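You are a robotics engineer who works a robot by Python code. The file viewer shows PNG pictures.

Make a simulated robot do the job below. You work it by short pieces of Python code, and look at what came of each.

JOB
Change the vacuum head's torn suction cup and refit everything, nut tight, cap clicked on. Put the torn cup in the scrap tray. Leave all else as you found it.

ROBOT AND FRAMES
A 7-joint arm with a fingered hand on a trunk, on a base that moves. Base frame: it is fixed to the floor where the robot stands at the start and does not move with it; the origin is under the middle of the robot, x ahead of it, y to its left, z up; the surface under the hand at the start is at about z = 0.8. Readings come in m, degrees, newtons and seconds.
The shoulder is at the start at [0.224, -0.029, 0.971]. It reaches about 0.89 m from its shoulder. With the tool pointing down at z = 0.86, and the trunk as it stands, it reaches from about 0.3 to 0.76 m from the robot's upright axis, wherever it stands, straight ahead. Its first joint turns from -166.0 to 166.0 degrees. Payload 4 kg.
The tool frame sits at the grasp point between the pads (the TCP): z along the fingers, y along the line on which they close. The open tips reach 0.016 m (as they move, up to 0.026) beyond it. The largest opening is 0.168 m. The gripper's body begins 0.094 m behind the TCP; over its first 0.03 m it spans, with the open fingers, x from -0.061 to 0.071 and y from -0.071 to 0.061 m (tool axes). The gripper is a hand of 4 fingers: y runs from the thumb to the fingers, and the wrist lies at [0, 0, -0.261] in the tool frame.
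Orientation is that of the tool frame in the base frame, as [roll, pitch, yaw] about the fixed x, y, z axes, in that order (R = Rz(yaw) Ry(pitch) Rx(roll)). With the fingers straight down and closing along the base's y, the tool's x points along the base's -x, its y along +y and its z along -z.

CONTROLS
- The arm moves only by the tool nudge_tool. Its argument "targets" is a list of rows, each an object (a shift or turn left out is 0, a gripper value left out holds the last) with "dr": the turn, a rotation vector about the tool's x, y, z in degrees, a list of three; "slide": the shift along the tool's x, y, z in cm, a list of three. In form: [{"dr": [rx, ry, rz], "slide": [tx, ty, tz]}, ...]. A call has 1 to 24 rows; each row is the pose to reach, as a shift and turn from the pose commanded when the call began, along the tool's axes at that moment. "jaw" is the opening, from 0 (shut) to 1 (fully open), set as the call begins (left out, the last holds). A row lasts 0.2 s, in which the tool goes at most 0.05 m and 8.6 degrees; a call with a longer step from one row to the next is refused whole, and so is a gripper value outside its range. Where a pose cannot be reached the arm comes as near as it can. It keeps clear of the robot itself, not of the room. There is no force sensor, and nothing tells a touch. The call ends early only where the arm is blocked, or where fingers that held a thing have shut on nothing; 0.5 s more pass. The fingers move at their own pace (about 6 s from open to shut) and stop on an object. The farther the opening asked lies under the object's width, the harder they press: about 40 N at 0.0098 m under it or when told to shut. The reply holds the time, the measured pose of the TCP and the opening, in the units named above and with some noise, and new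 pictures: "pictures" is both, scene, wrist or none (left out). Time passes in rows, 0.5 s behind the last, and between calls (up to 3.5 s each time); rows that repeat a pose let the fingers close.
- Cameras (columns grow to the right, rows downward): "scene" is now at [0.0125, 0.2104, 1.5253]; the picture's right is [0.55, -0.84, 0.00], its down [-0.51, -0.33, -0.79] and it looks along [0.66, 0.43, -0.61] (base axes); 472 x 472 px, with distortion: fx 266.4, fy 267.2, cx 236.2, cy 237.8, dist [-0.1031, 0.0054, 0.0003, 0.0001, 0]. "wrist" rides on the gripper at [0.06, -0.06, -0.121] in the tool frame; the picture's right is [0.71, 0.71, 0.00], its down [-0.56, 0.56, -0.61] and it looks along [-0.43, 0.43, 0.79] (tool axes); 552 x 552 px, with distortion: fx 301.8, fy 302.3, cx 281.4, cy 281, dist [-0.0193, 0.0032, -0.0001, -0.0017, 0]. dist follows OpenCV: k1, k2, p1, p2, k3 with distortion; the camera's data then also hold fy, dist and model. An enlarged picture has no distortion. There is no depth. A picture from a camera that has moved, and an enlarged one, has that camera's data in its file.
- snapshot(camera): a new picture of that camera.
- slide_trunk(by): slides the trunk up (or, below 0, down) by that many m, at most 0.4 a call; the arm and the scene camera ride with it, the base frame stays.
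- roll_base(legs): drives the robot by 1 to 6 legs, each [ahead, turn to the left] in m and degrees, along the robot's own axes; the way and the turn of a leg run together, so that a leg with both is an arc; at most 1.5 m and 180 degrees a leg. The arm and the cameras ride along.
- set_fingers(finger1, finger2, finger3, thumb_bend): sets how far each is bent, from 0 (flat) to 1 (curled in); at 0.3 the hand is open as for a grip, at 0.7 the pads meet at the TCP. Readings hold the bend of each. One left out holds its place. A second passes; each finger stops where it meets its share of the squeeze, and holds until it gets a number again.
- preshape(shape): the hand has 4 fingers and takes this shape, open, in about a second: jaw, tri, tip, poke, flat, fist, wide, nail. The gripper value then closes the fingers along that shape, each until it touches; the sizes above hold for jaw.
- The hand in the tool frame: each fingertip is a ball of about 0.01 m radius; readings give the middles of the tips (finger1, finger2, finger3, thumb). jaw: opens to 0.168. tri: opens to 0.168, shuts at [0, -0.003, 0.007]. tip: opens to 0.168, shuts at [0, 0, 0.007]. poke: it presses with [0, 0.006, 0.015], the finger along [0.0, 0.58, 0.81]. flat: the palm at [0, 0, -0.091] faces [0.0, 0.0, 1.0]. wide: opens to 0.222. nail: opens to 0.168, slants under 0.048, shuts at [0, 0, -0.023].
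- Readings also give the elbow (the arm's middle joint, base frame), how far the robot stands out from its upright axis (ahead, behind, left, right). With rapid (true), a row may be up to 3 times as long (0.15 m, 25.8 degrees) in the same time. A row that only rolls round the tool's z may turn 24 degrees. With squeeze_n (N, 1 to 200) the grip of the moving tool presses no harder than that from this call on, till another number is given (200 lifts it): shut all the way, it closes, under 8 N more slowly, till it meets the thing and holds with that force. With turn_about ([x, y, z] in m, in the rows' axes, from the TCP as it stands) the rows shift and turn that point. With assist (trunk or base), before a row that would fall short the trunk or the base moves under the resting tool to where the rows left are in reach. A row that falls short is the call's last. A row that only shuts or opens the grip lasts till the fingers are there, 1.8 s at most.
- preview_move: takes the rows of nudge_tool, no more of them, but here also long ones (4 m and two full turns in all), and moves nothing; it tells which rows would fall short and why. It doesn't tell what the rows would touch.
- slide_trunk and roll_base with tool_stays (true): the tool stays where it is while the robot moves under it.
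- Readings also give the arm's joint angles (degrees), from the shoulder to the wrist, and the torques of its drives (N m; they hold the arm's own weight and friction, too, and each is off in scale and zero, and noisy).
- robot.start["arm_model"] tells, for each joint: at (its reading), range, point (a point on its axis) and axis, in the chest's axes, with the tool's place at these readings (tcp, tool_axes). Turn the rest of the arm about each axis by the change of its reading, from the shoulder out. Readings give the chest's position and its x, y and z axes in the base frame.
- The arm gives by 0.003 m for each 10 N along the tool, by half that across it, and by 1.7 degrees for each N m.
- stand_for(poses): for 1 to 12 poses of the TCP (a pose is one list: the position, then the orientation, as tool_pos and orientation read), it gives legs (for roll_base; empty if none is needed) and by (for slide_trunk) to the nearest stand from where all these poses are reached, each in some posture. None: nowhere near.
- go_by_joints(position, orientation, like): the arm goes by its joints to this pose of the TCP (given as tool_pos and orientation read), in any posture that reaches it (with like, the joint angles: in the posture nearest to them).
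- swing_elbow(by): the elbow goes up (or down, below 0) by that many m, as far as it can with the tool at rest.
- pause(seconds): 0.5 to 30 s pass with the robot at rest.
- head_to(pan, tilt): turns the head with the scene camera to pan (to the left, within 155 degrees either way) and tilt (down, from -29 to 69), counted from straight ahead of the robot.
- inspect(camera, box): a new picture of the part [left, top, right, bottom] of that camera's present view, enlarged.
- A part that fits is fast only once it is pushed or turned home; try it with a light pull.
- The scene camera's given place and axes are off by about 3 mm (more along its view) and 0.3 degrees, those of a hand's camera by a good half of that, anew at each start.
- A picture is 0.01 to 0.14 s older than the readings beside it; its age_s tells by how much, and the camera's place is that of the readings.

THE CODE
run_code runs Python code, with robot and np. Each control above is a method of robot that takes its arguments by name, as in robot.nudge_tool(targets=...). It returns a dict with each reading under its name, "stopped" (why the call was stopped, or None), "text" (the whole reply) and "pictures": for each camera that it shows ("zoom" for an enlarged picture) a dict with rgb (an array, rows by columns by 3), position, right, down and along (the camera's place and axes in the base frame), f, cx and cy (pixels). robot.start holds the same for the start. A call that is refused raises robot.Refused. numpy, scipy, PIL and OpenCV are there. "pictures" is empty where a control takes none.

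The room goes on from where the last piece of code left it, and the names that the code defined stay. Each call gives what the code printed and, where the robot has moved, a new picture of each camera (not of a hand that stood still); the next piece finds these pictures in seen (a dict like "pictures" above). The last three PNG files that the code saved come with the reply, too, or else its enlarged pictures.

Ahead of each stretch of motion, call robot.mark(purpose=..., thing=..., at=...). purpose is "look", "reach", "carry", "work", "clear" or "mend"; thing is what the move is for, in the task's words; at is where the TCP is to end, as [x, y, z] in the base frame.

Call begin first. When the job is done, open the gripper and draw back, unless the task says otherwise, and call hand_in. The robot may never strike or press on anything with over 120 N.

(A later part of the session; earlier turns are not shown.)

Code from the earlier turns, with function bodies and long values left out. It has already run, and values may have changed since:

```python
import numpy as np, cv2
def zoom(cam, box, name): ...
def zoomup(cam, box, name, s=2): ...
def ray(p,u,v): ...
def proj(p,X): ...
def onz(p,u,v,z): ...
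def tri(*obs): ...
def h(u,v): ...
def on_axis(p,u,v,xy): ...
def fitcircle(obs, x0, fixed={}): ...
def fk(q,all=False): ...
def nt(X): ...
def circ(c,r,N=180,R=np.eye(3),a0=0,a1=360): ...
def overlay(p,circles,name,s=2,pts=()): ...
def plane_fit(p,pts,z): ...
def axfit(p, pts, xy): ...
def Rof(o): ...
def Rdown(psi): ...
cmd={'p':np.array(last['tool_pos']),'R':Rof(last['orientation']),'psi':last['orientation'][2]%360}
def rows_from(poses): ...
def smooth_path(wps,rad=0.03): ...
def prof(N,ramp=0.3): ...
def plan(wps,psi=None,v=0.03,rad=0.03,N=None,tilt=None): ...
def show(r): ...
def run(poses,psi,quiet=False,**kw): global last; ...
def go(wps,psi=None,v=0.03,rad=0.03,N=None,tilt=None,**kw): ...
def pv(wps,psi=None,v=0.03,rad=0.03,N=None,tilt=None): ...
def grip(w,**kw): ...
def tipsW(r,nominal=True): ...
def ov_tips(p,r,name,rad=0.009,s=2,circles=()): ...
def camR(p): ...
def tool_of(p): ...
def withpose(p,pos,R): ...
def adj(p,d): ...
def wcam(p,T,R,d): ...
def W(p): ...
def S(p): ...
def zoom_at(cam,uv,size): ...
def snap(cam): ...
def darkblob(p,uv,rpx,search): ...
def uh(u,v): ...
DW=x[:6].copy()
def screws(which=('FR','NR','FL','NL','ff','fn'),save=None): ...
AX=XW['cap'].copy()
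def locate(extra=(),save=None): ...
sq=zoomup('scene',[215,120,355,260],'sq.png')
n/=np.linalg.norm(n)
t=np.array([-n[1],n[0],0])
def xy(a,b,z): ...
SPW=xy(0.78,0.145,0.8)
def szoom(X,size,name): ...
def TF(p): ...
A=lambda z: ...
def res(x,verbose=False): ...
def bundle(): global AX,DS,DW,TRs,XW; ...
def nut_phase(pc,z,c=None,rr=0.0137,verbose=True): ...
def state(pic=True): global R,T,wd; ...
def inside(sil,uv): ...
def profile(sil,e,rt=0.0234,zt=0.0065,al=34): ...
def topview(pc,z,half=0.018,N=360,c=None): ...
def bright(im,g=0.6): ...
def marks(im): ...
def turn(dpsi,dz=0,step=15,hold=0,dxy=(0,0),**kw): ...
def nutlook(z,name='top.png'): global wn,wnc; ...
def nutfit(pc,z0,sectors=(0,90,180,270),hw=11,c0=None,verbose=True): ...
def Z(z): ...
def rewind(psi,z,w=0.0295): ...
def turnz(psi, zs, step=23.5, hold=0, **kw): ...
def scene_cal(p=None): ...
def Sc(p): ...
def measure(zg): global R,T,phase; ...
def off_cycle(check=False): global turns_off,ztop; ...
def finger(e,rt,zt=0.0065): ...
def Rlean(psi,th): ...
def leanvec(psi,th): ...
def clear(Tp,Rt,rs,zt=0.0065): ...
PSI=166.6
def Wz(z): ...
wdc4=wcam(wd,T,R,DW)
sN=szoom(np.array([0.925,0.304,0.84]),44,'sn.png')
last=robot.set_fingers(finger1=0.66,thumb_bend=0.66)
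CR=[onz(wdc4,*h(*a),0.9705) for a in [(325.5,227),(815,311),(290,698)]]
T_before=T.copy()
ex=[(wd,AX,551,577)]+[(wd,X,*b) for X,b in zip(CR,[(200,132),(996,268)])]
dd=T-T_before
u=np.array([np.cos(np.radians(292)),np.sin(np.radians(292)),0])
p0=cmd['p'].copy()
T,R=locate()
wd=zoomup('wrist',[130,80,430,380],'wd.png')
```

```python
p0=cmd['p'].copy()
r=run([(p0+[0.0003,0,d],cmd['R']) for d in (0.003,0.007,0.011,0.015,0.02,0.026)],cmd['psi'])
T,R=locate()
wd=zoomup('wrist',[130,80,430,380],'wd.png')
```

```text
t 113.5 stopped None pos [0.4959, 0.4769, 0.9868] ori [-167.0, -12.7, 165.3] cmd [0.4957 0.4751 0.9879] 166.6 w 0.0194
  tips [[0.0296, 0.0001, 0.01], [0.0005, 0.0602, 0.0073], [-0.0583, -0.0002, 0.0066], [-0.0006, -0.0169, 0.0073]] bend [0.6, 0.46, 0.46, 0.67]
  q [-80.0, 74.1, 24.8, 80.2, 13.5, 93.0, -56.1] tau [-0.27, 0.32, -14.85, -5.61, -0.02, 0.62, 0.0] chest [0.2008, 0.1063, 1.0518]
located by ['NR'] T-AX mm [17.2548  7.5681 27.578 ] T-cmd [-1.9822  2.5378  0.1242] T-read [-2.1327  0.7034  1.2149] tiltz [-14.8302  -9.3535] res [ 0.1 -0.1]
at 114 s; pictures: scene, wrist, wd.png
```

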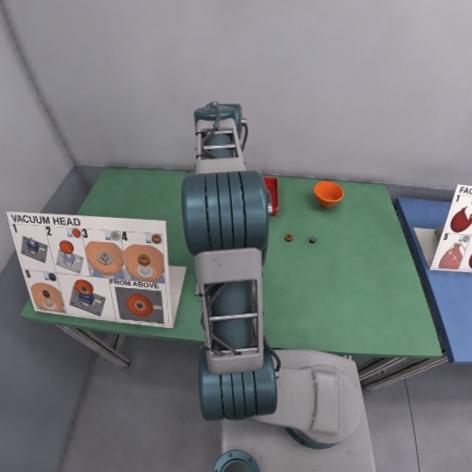

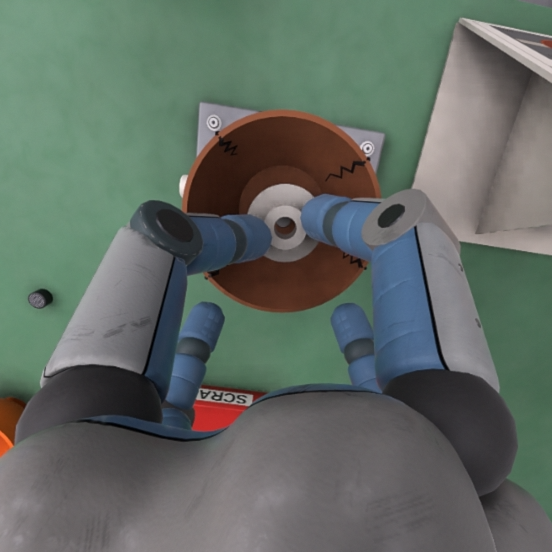

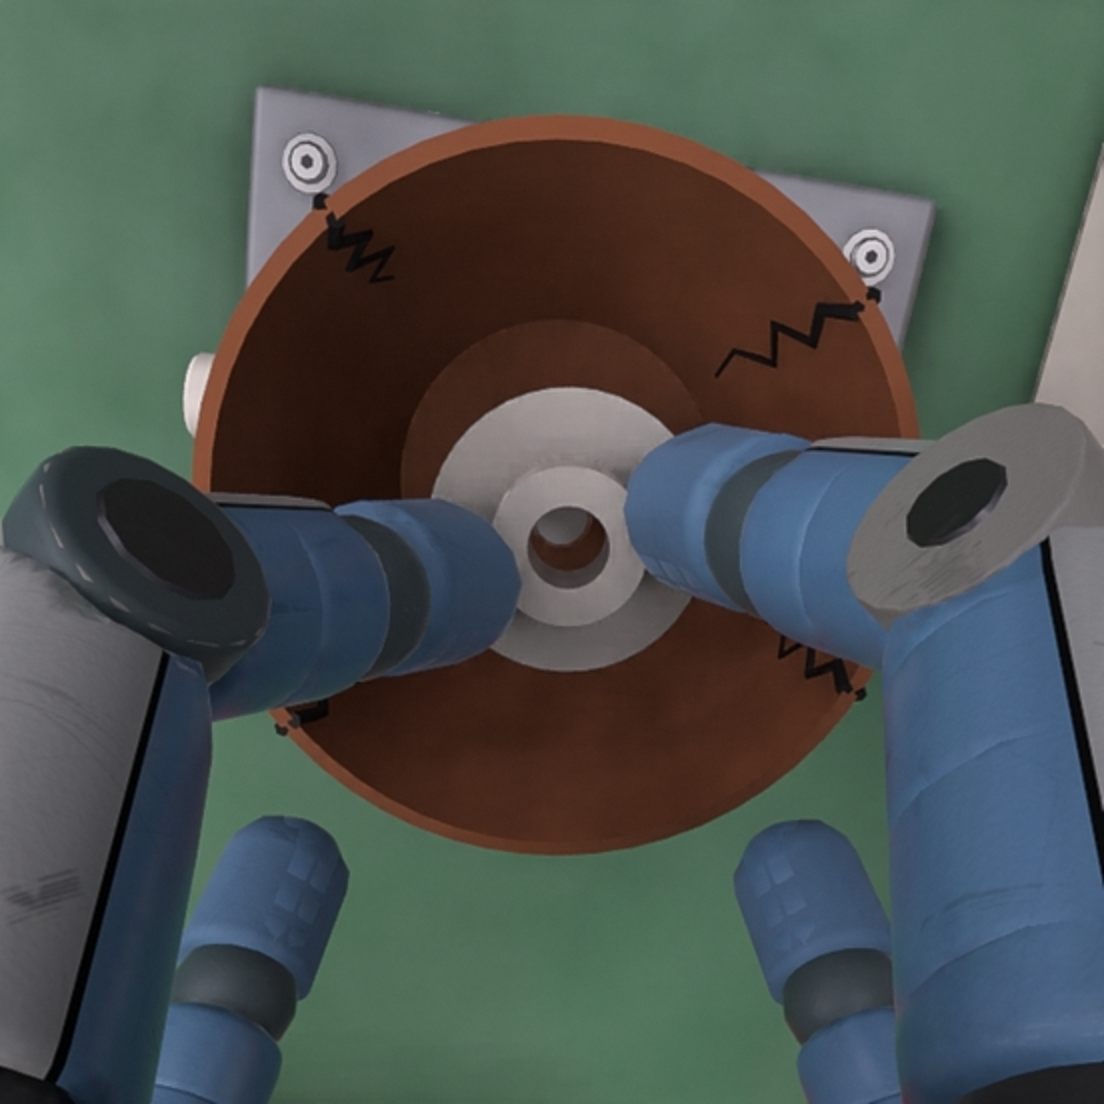

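```python
ZT=0.801
PIN2=np.array([0.0145,-0.0095,0.0088])
tg=SPW+[0,0,ZT-0.8+0.0138]-Rlean(PSI,5)@PIN2+[0,-0.0015,0.0013]
poses,psi=plan([Z(1.03),[tg[0],tg[1],1.01],tg],PSI,rad=[0.03,0.11],v=0.035,tilt=leanvec(PSI,5))
print(len(poses),robot.preview_move(targets=rows_from(poses))['text'])
print(np.round([clear(p,R_,[0.03,0.06,0.06,0.017]).min() for p,R_ in poses]))
print(np.round([[np.linalg.norm((p+R_@PIN2)[:2]-AX[:2]),(p+R_@PIN2)[2]] for p,R_ in poses[:10]],3).T)
r=run(poses,psi)
wd=zoomup('wrist',[130,80,430,380],'wd.png')
sd_=szoom(cmd['p'],60,'sd.png')
```

```text
15 every row is in reach
fingertips at the last pose, as now bent (base frame): [[0.647, 0.453, 0.815], [0.69, 0.505, 0.813], [0.734, 0.433, 0.813], [0.673, 0.43, 0.817]]
[ 16.  21.  37.  50.  50.  59.  78.  93.  93.  92.  99. 107. 113. 117. 118.]
[[0.002 0.002 0.009 0.034 0.069 0.103 0.136 0.163 0.178 0.185]
 [0.989 1.    1.017 1.022 1.018 1.014 1.002 0.98  0.948 0.914]]
t 117.0 stopped None pos [0.6781, 0.4473, 0.8224] ori [-176.4, -3.5, 166.5] cmd [0.677  0.4449 0.8234] 166.6 w 0.0196
  tips [[0.0296, 0.0001, 0.01], [0.0005, 0.0602, 0.0073], [-0.0583, -0.0002, 0.0066], [-0.0006, -0.0169, 0.0073]] bend [0.6, 0.46, 0.46, 0.67]
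  q [-36.6, 40.1, 33.7, 98.7, 1.0, 52.6, -52.6] tau [0.45, -0.34, -16.1, -4.72, 0.09, 0.18, -0.03] chest [0.2001, 0.1083, 1.0511]
at 117 s; pictures: scene, wrist, wd.png, sd.png
```

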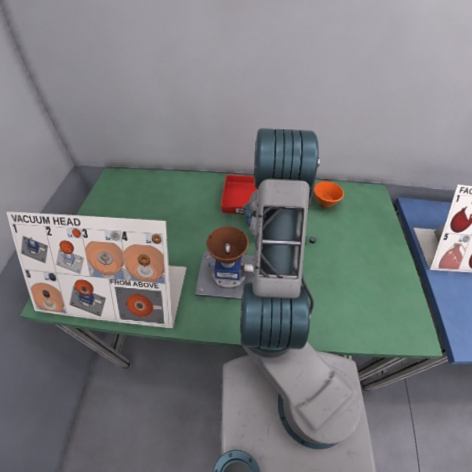

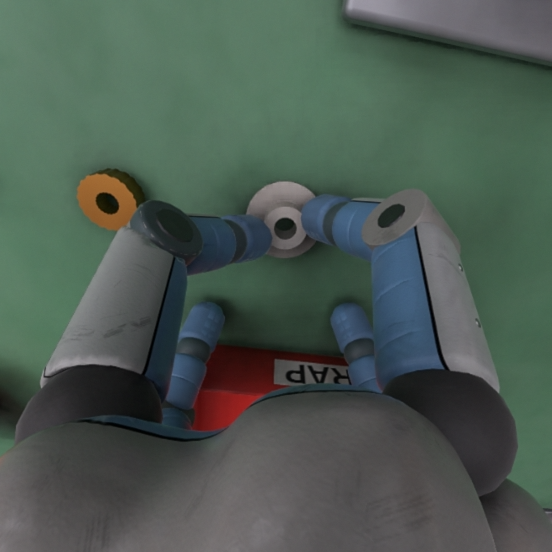

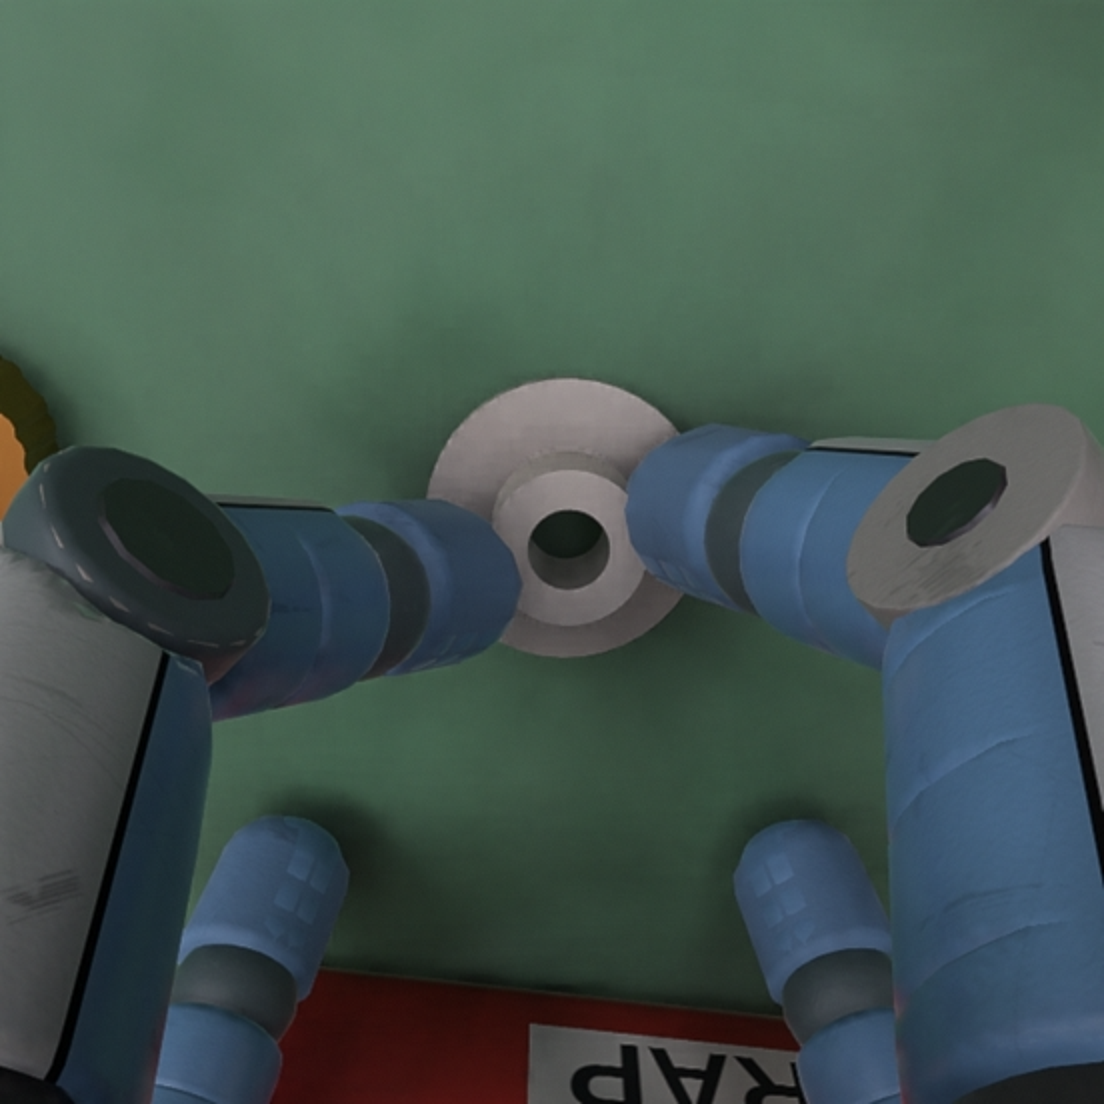

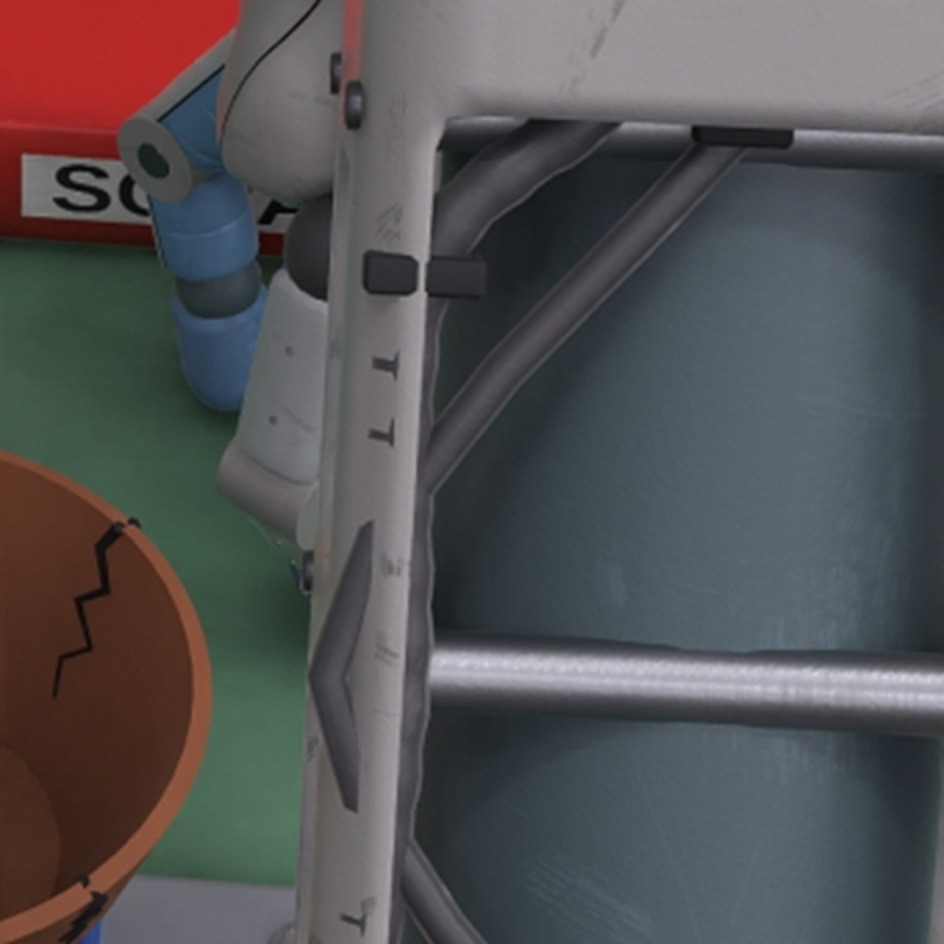

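```python
robot.mark(purpose="clear",thing="washer",at=list(cmd['p']+[0,0,0.05]))
last=robot.set_fingers(finger1=0.55,thumb_bend=0.58);show(last)
wW=zoomup('wrist',[130,80,430,380],'ww.png')
robot.mark(purpose="reach",thing="torn cup",at=[AX[0],AX[1],0.967])
OFF=np.array([0.0,-0.0018,0.0008])
poses,psi=plan([Z(1.03),A(1.03)+OFF,A(0.998)+OFF],166.6,rad=[0.09,0.03],v=0.03,N=18)
print(len(poses),robot.preview_move(targets=rows_from(poses))['text'])
cl=np.round([min(clear(p,R_,[rr]*4).min() for rr in (0.035,0.055,0.071)) for p,R_ in poses]);print(cl);assert cl.min()>17
r=run(poses,psi,jaw=0.122/0.168,squeeze_n=10)
T,R=locate()
wd=zoomup('wrist',[130,80,430,380],'wd.png')
sd_=szoom(A(0.97),70,'sd.png')
```

```text
t 118.2 stopped None pos [0.6782, 0.4472, 0.8226] ori [-176.4, -3.5, 166.5] cmd [0.677  0.4449 0.8234] 166.6 w 0.032
  tips [[0.0359, 0.0001, 0.0089], [0.0005, 0.0602, 0.0073], [-0.0583, -0.0002, 0.0066], [0.0001, -0.0291, 0.0055]] bend [0.57, 0.46, 0.46, 0.6]
  q [-36.6, 40.1, 33.7, 98.7, 1.1, 52.5, -52.6] tau [0.03, -0.28, -16.07, -4.61, 0.03, 0.16, 0.02] chest [0.1999, 0.1082, 1.0511]
18 every row is in reach
fingertips at the last pose, as now bent (base frame): [[0.442, 0.478, 0.99], [0.49, 0.528, 0.992], [0.534, 0.456, 0.992], [0.47, 0.441, 0.993]]
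[101.  96.  89.  82.  74.  73.  75.  71.  63.  56.  54.  53.  54.  52.  45.  32.  24.  21.]
t 122.4 stopped None pos [0.4759, 0.4708, 0.9998] ori [-179.9, -0.2, 166.7] cmd [0.4765 0.4682 0.9988] 166.6 w 0.1218
  tips [[0.07, 0.0002, 0.007], [0.0003, 0.0705, 0.0061], [-0.071, 0.0001, 0.0065], [0.0, -0.0702, 0.007]] bend [0.41, 0.41, 0.41, 0.41]
  q [-55.6, 44.8, -11.4, 119.5, 0.1, 72.0, -37.5] tau [0.5, -0.16, -6.62, -5.89, -0.07, 0.16, 0.01] chest [0.2003, 0.1079, 1.0504]
located by ['NR', 'NL', 'fn'] T-AX mm [-0.6054  0.4018 38.2427] T-cmd [-0.6054  2.2018 -0.1204] T-read [ 0.0071 -0.363  -1.1204] tiltz [-0.0068 -0.1351] res [ 0.2  0.6  0.5  0.3 -0.7 -0.9]
at 122 s; pictures: scene, wrist, ww.png, wd.png, sd.png
```

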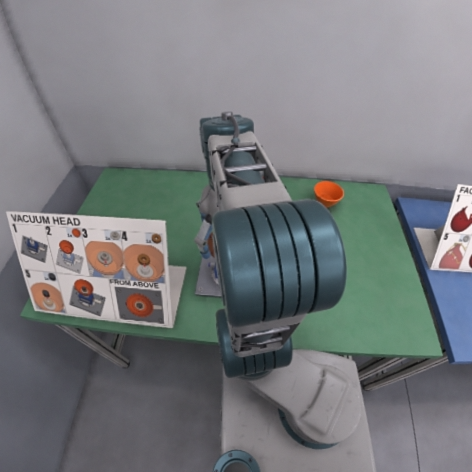

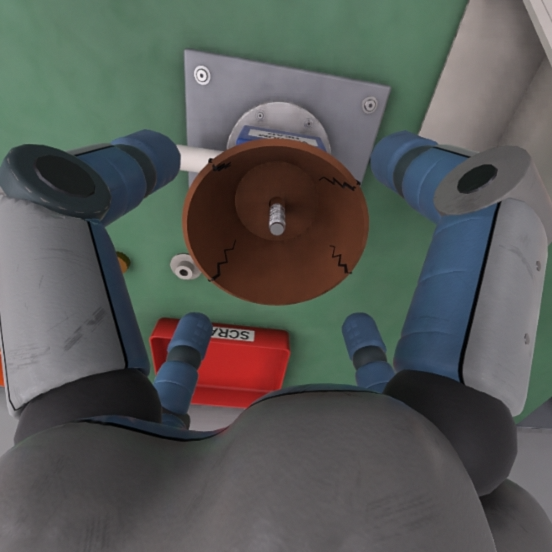

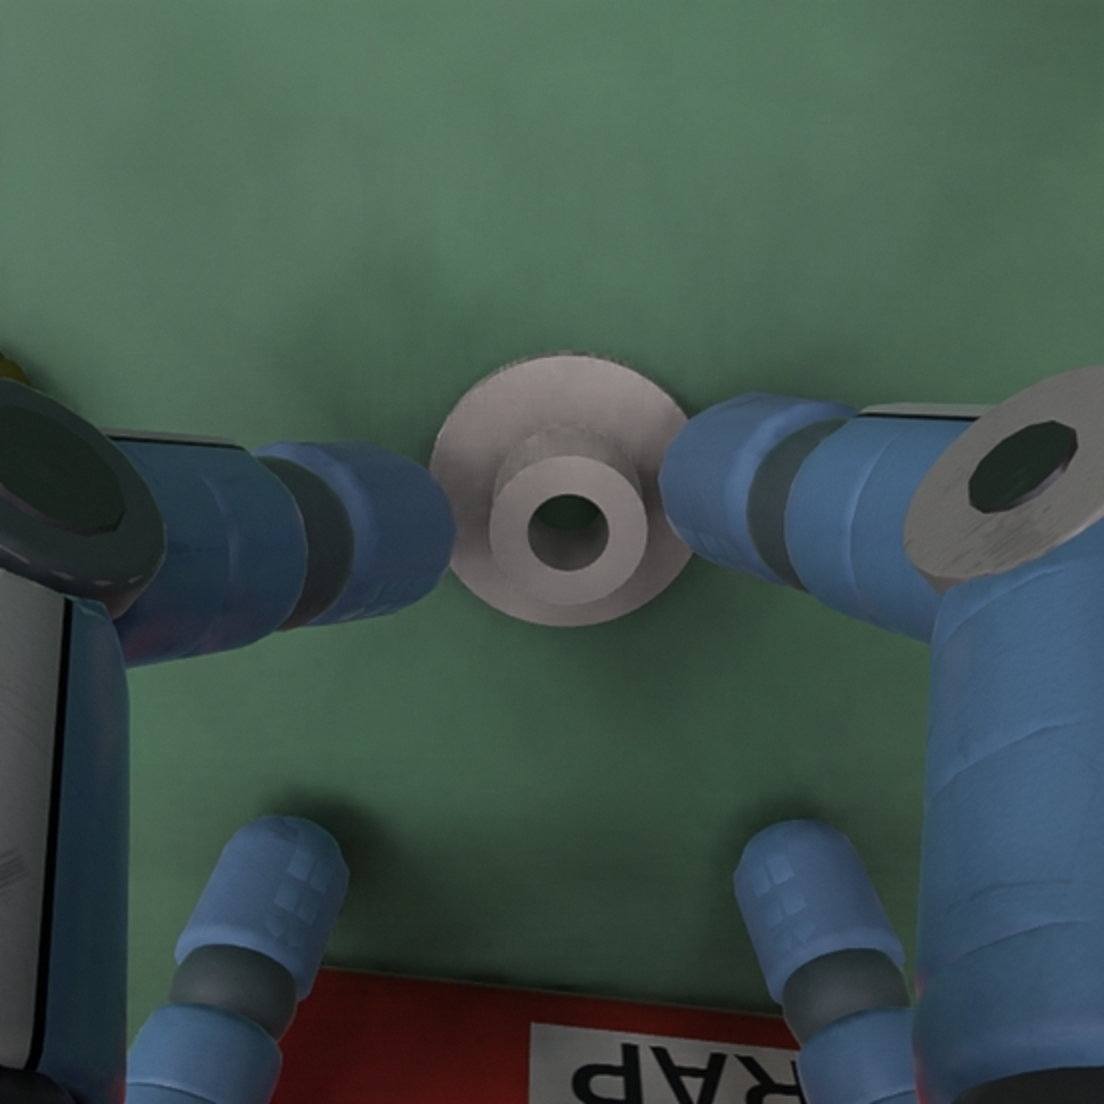

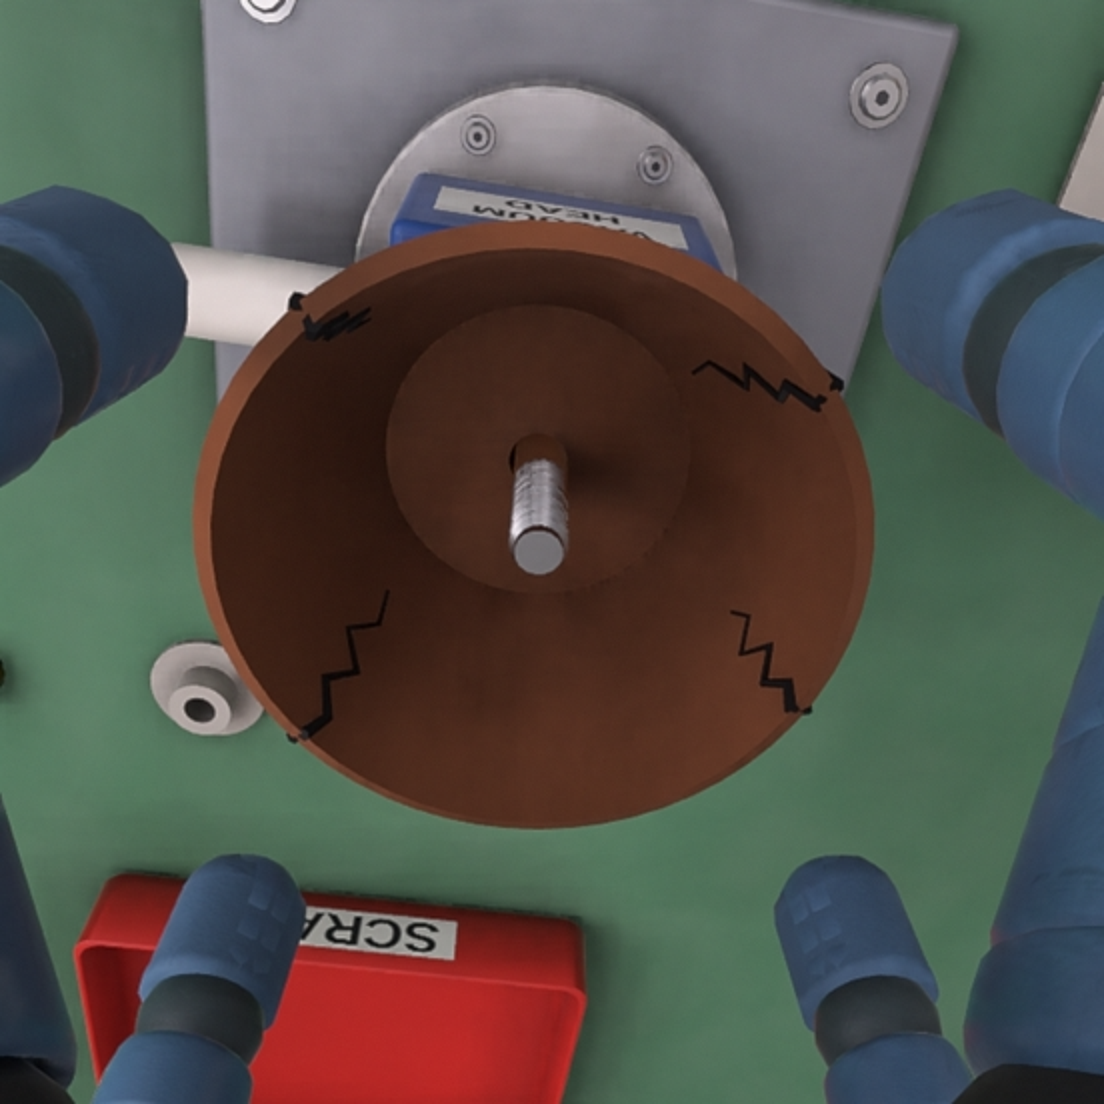

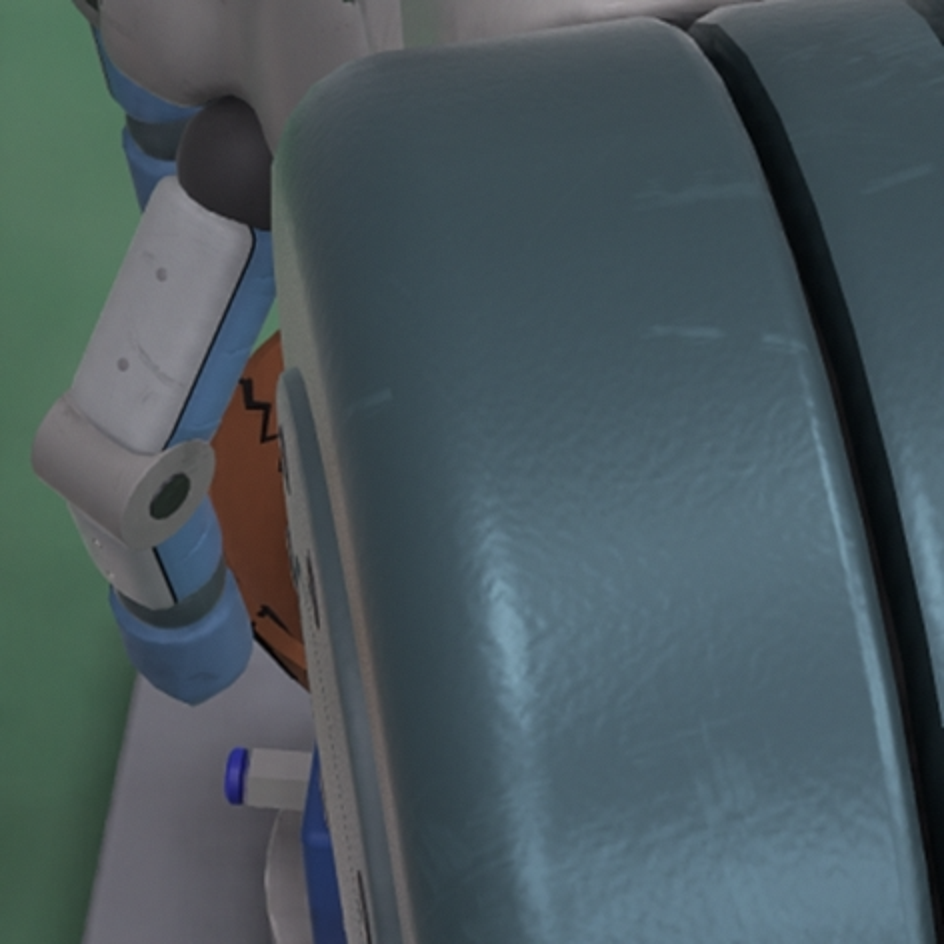

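```python
pc=wcam(wd,T,R,DW)
WASH=onz(W(wW),*h(568,532),ZT+0.0145);print('washer',WASH,onz(pc,*h(199,710),ZT+0.0145),tri((W(wW),*h(568,532)),(pc,*h(199,710))))
print('tray corner',nt(tri((pc,*h(76,946)),(S(sq),*h(411,606)))[0]))
for q in [(76,946),(585,992)]: print(nt(onz(pc,*h(*q),0.838)))
for q in [(120,875),(570,917)]: print(nt(onz(pc,*h(*q),0.803)))
for q in [(411,606),(410,408)]: print(nt(onz(S(sq),*h(*q),0.838)))
print('floor',axfit(pc,[(386,445),(691,445),(538,304),(538,593)],AX),'hole',axfit(pc,[(509,455),(568,455),(538,432)],AX))
for z in (0.855,0.86,0.865): print(z,plane_fit(S(sN),[h(*q) for q in [(430,194),(178,360),(801,440),(555,611),(300,533),(722,573)]],z))
d=A(0.965)-T
r=go([cmd['p']+d],N=5,quiet=True)
r=grip(0.08,squeeze_n=10)
T,R=locate()
wd=zoomup('wrist',[130,100,430,400],'wd.png')
```

```text
washer [0.6581 0.4414 0.8155] [0.6581 0.44   0.8155] (array([0.6574, 0.4405, 0.8168]), [np.float64(0.0006073245716416393), np.float64(0.000607324571641725)])
tray corner [0.8836 0.0997 0.8374]
[0.8823 0.0999 0.838 ]
[0.8796 0.298  0.838 ]
[0.8779 0.1061 0.803 ]
[0.8747 0.2915 0.803 ]
[0.8835 0.0999 0.838 ]
[1.0468 0.0999 0.838 ]
floor (array([0.9237, 0.0291]), np.float64(0.00024225804259344653)) hole (array([0.9239, 0.0058]), np.float64(0.0002800469492118385))
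0.855 (array([0.9298, 0.3039, 0.0539]), np.float64(0.00030107372384953463))
0.86 (array([0.9237, 0.3036, 0.0535]), np.float64(0.000298653913310396))
0.865 (array([0.9176, 0.3033, 0.0531]), np.float64(0.0002962359219583478))
t 125.0 stopped None pos [0.478, 0.4705, 0.9639] ori [-179.9, -0.1, 166.7] cmd [0.4771 0.4678 0.9651] 166.6 w 0.0916
  tips [[0.0561, 0.0, 0.0072], [-0.0002, 0.0544, 0.0068], [-0.055, 0.0001, 0.0058], [0.0004, -0.0559, 0.007]] bend [0.48, 0.48, 0.48, 0.48]
  q [-55.5, 44.9, -9.3, 124.5, 0.0, 64.8, -37.6] tau [0.41, -0.01, -7.27, -5.46, 0.0, 0.08, 0.0] chest [0.2002, 0.1079, 1.0504]
located by ['NR', 'NL', 'fn'] T-AX mm [0.3437 0.2918 3.9394] T-cmd [-0.2617  2.4935 -0.744 ] T-read [-1.1437 -0.173   0.4764] tiltz [ 0.0605 -0.0717] res [ 0.1  0.7  0.4  0.  -0.4 -0.7]
at 125 s; pictures: scene, wrist, wd.png
```

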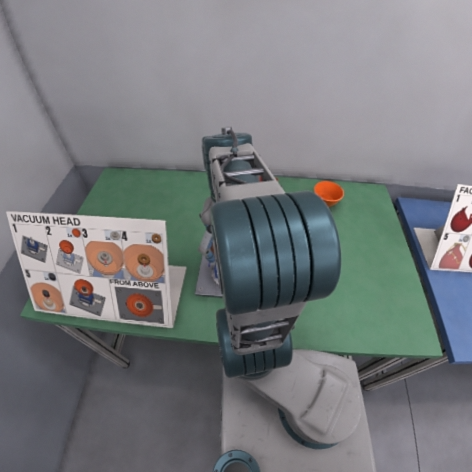

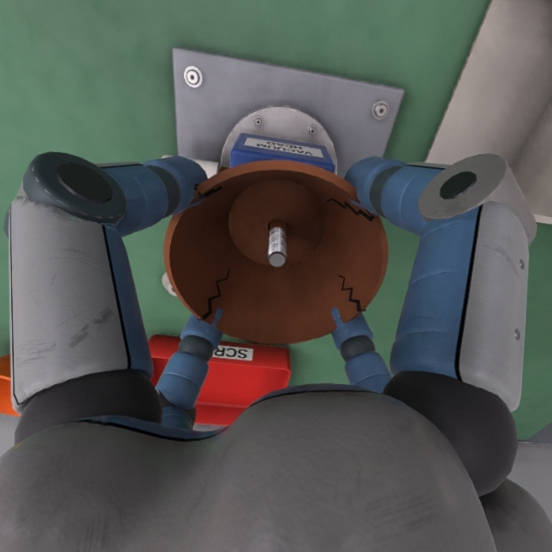

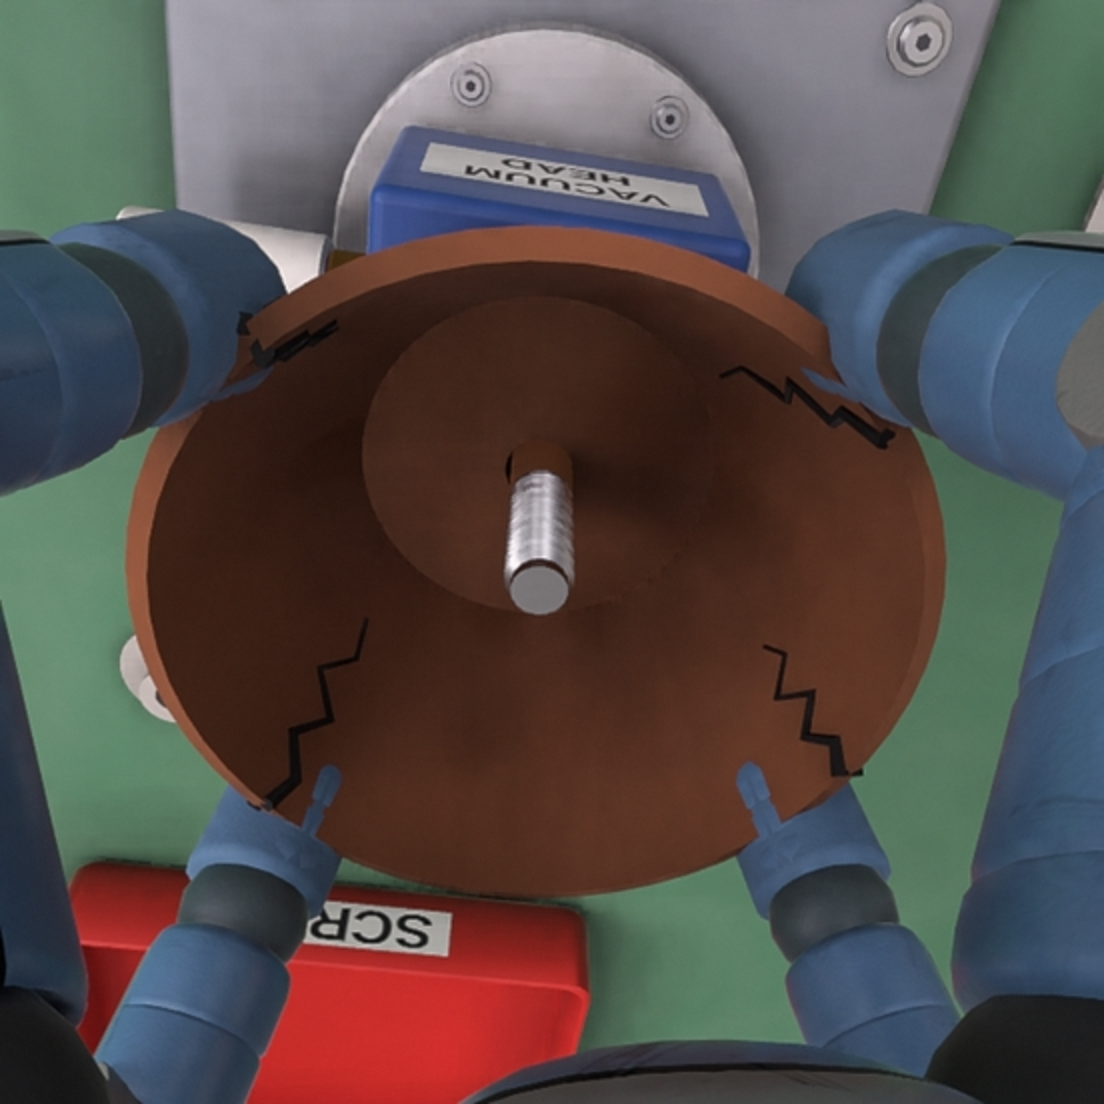

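```python
wcup0=wd;Tcup0=T.copy()
TRAY=xy(0.953,0.185,0)
robot.mark(purpose="carry",thing="torn cup",at=list(TRAY+[0,0,0.859]))
r=go([cmd['p']+[-0.0002,0,0.068]],N=10)
CUPON=False
T,R=locate()
wd=zoomup('wrist',[130,100,430,400],'wd.png')
sd_=szoom(A(0.95),70,'sd.png')
poses,psi=plan([TRAY+[0,0,0.93]-n*0.12,TRAY+[0,0,0.875],TRAY+[0,0,0.859]],158,rad=[0.1,0.02],v=0.035)
print(len(poses),robot.preview_move(targets=rows_from(poses))['text'])
```

```text
t 127.3 stopped None pos [0.4751, 0.4699, 1.0329] ori [-179.9, -0.1, 166.7] cmd [0.4769 0.4678 1.0331] 166.6 w 0.0915
  tips [[0.0561, 0.0, 0.0072], [-0.0002, 0.0544, 0.0068], [-0.055, 0.0001, 0.0058], [0.0004, -0.0559, 0.007]] bend [0.48, 0.48, 0.48, 0.48]
  q [-54.4, 43.0, -13.2, 114.4, 0.2, 78.9, -37.0] tau [-0.36, -0.61, -6.06, -6.37, 0.06, 0.08, -0.02] chest [0.2002, 0.1079, 1.0504]
FR no None
FL no None
located by ['NR', 'NL', 'fn'] T-AX mm [-1.3891 -0.5768 72.2456] T-cmd [-1.7945  1.625  -0.4379] T-read [ 0.0234 -0.4415 -0.2175] tiltz [0.0039 0.006 ] res [ 0.1  0.4  0.   0.2 -0.1 -0.7]
16 every row is in reach
fingertips at the last pose, as now bent (base frame): [[0.751, 0.568, 0.852], [0.824, 0.598, 0.852], [0.854, 0.526, 0.853], [0.783, 0.496, 0.852]]
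at 127 s; pictures: scene, wrist, wd.png, sd.png
```

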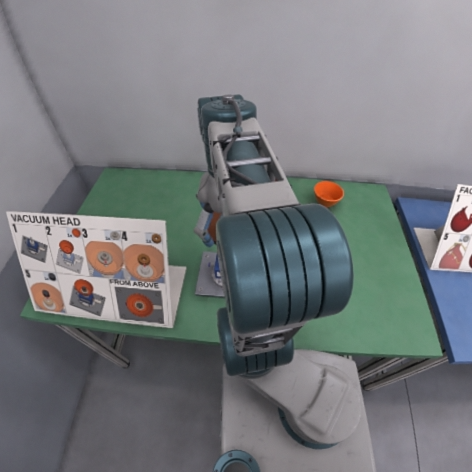

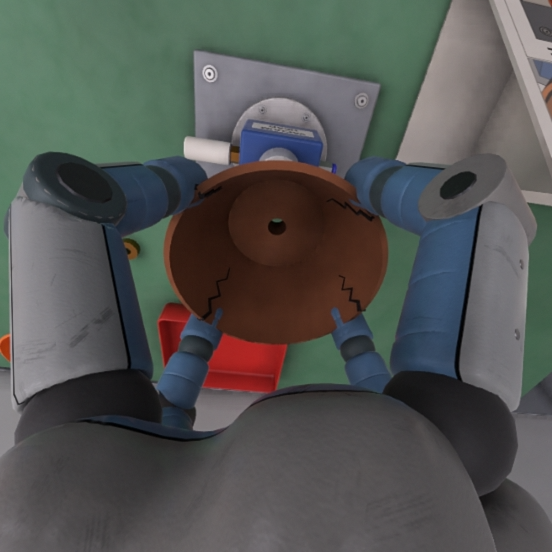

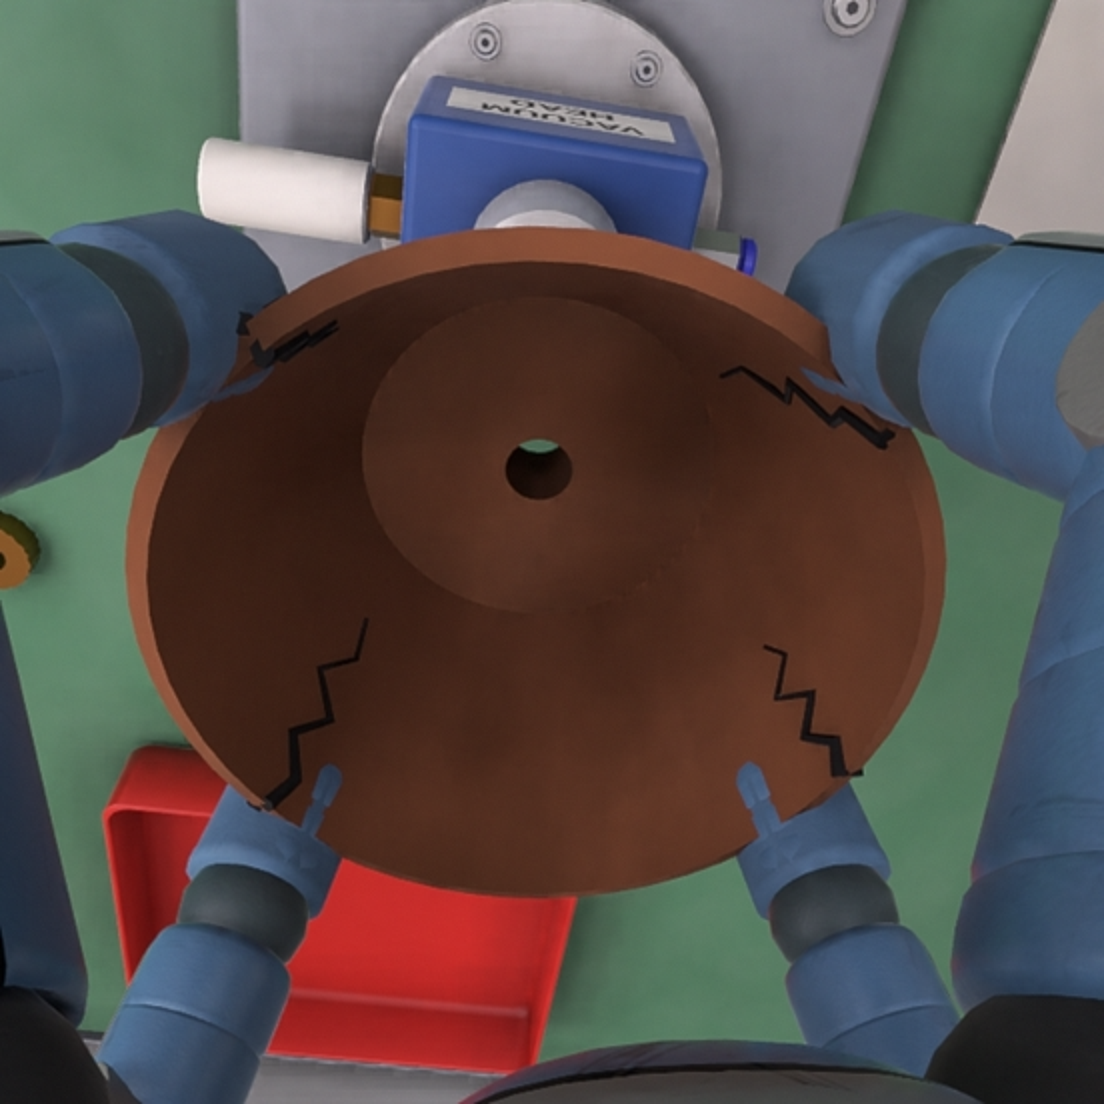

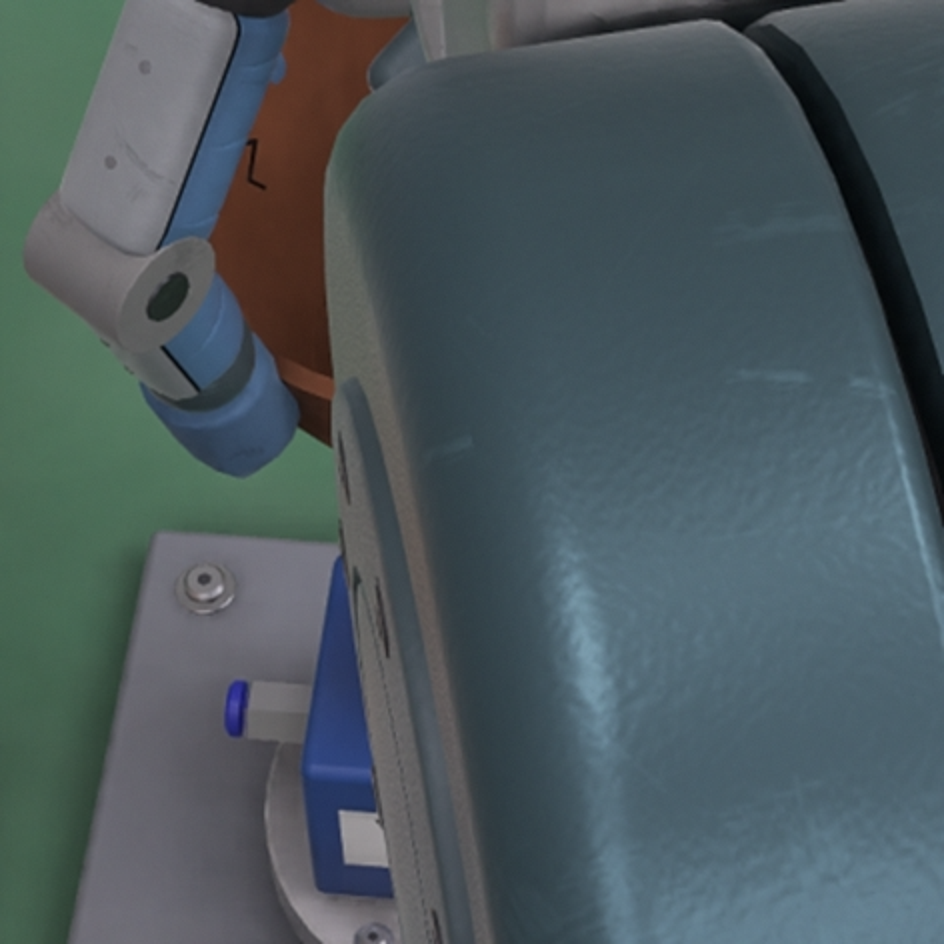

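```python
pt=TF(wd)
hc=on_axis(pt,*h(538.5,468.5),[0,0]);print('hole centre (tool)',hc)
far=np.array([-1,1])/np.sqrt(2)*0.0055
print('hole far edge top/bottom',on_axis(pt,*h(539,499),far),on_axis(pt,*h(540,453),far))
pc=wcam(wd,T,R,DW);uu=(pc['position']-AX)[:2];uu/=np.linalg.norm(uu)
print('neck top',on_axis(pc,*h(546,209),AX[:2]+uu*0.019),'neck bottom',on_axis(pc,*h(547,180),AX[:2]+uu*0.019))
poses,psi=plan([cmd['p']+n*0.07-t*0.012,TRAY+[0,0,0.93],TRAY+[0,0,0.865]],158,rad=[0.04,0.05],v=0.035)
print(len(poses),robot.preview_move(targets=rows_from(poses))['text'])
print(np.round([nt(p)[[0,2]] for p,_ in poses],3).T)
r=run(poses,psi)
wd=zoomup('wrist',[100,40,460,400],'wd.png')
sd_=szoom(cmd['p'],78,'sd.png')
```

```text
hole centre (tool) [-0.0003 -0.0004  0.0411]
hole far edge top/bottom [-0.0042  0.0036  0.0406] [-0.0042  0.0036  0.0575]
neck top [0.4601 0.4605 0.9044] neck bottom [0.4601 0.4605 0.8805]
17 every row is in reach
fingertips at the last pose, as now bent (base frame): [[0.751, 0.568, 0.858], [0.824, 0.598, 0.858], [0.854, 0.526, 0.859], [0.783, 0.496, 0.858]]
[[0.626 0.636 0.652 0.675 0.705 0.737 0.768 0.799 0.831 0.862 0.894 0.924 0.944 0.952 0.953 0.953 0.953]
 [1.033 1.033 1.033 1.032 1.027 1.016 1.003 0.991 0.978 0.966 0.953 0.939 0.917 0.895 0.878 0.868 0.865]]
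t 131.2 stopped None pos [0.8053, 0.5461, 0.8652] ori [-179.8, 0.0, 158.4] cmd [0.8034 0.545  0.865 ] 158 w 0.0915
  tips [[0.0561, 0.0, 0.0072], [-0.0002, 0.0544, 0.0068], [-0.055, 0.0001, 0.0058], [0.0004, -0.0559, 0.007]] bend [0.48, 0.48, 0.48, 0.48]
  q [-23.0, 19.4, 58.0, 45.7, 0.5, 76.3, -36.8] tau [0.13, -0.22, -22.13, -5.93, 0.1, 0.06, -0.05] chest [0.1997, 0.1074, 1.0505]
at 131 s; pictures: scene, wrist, wd.png, sd.png
```

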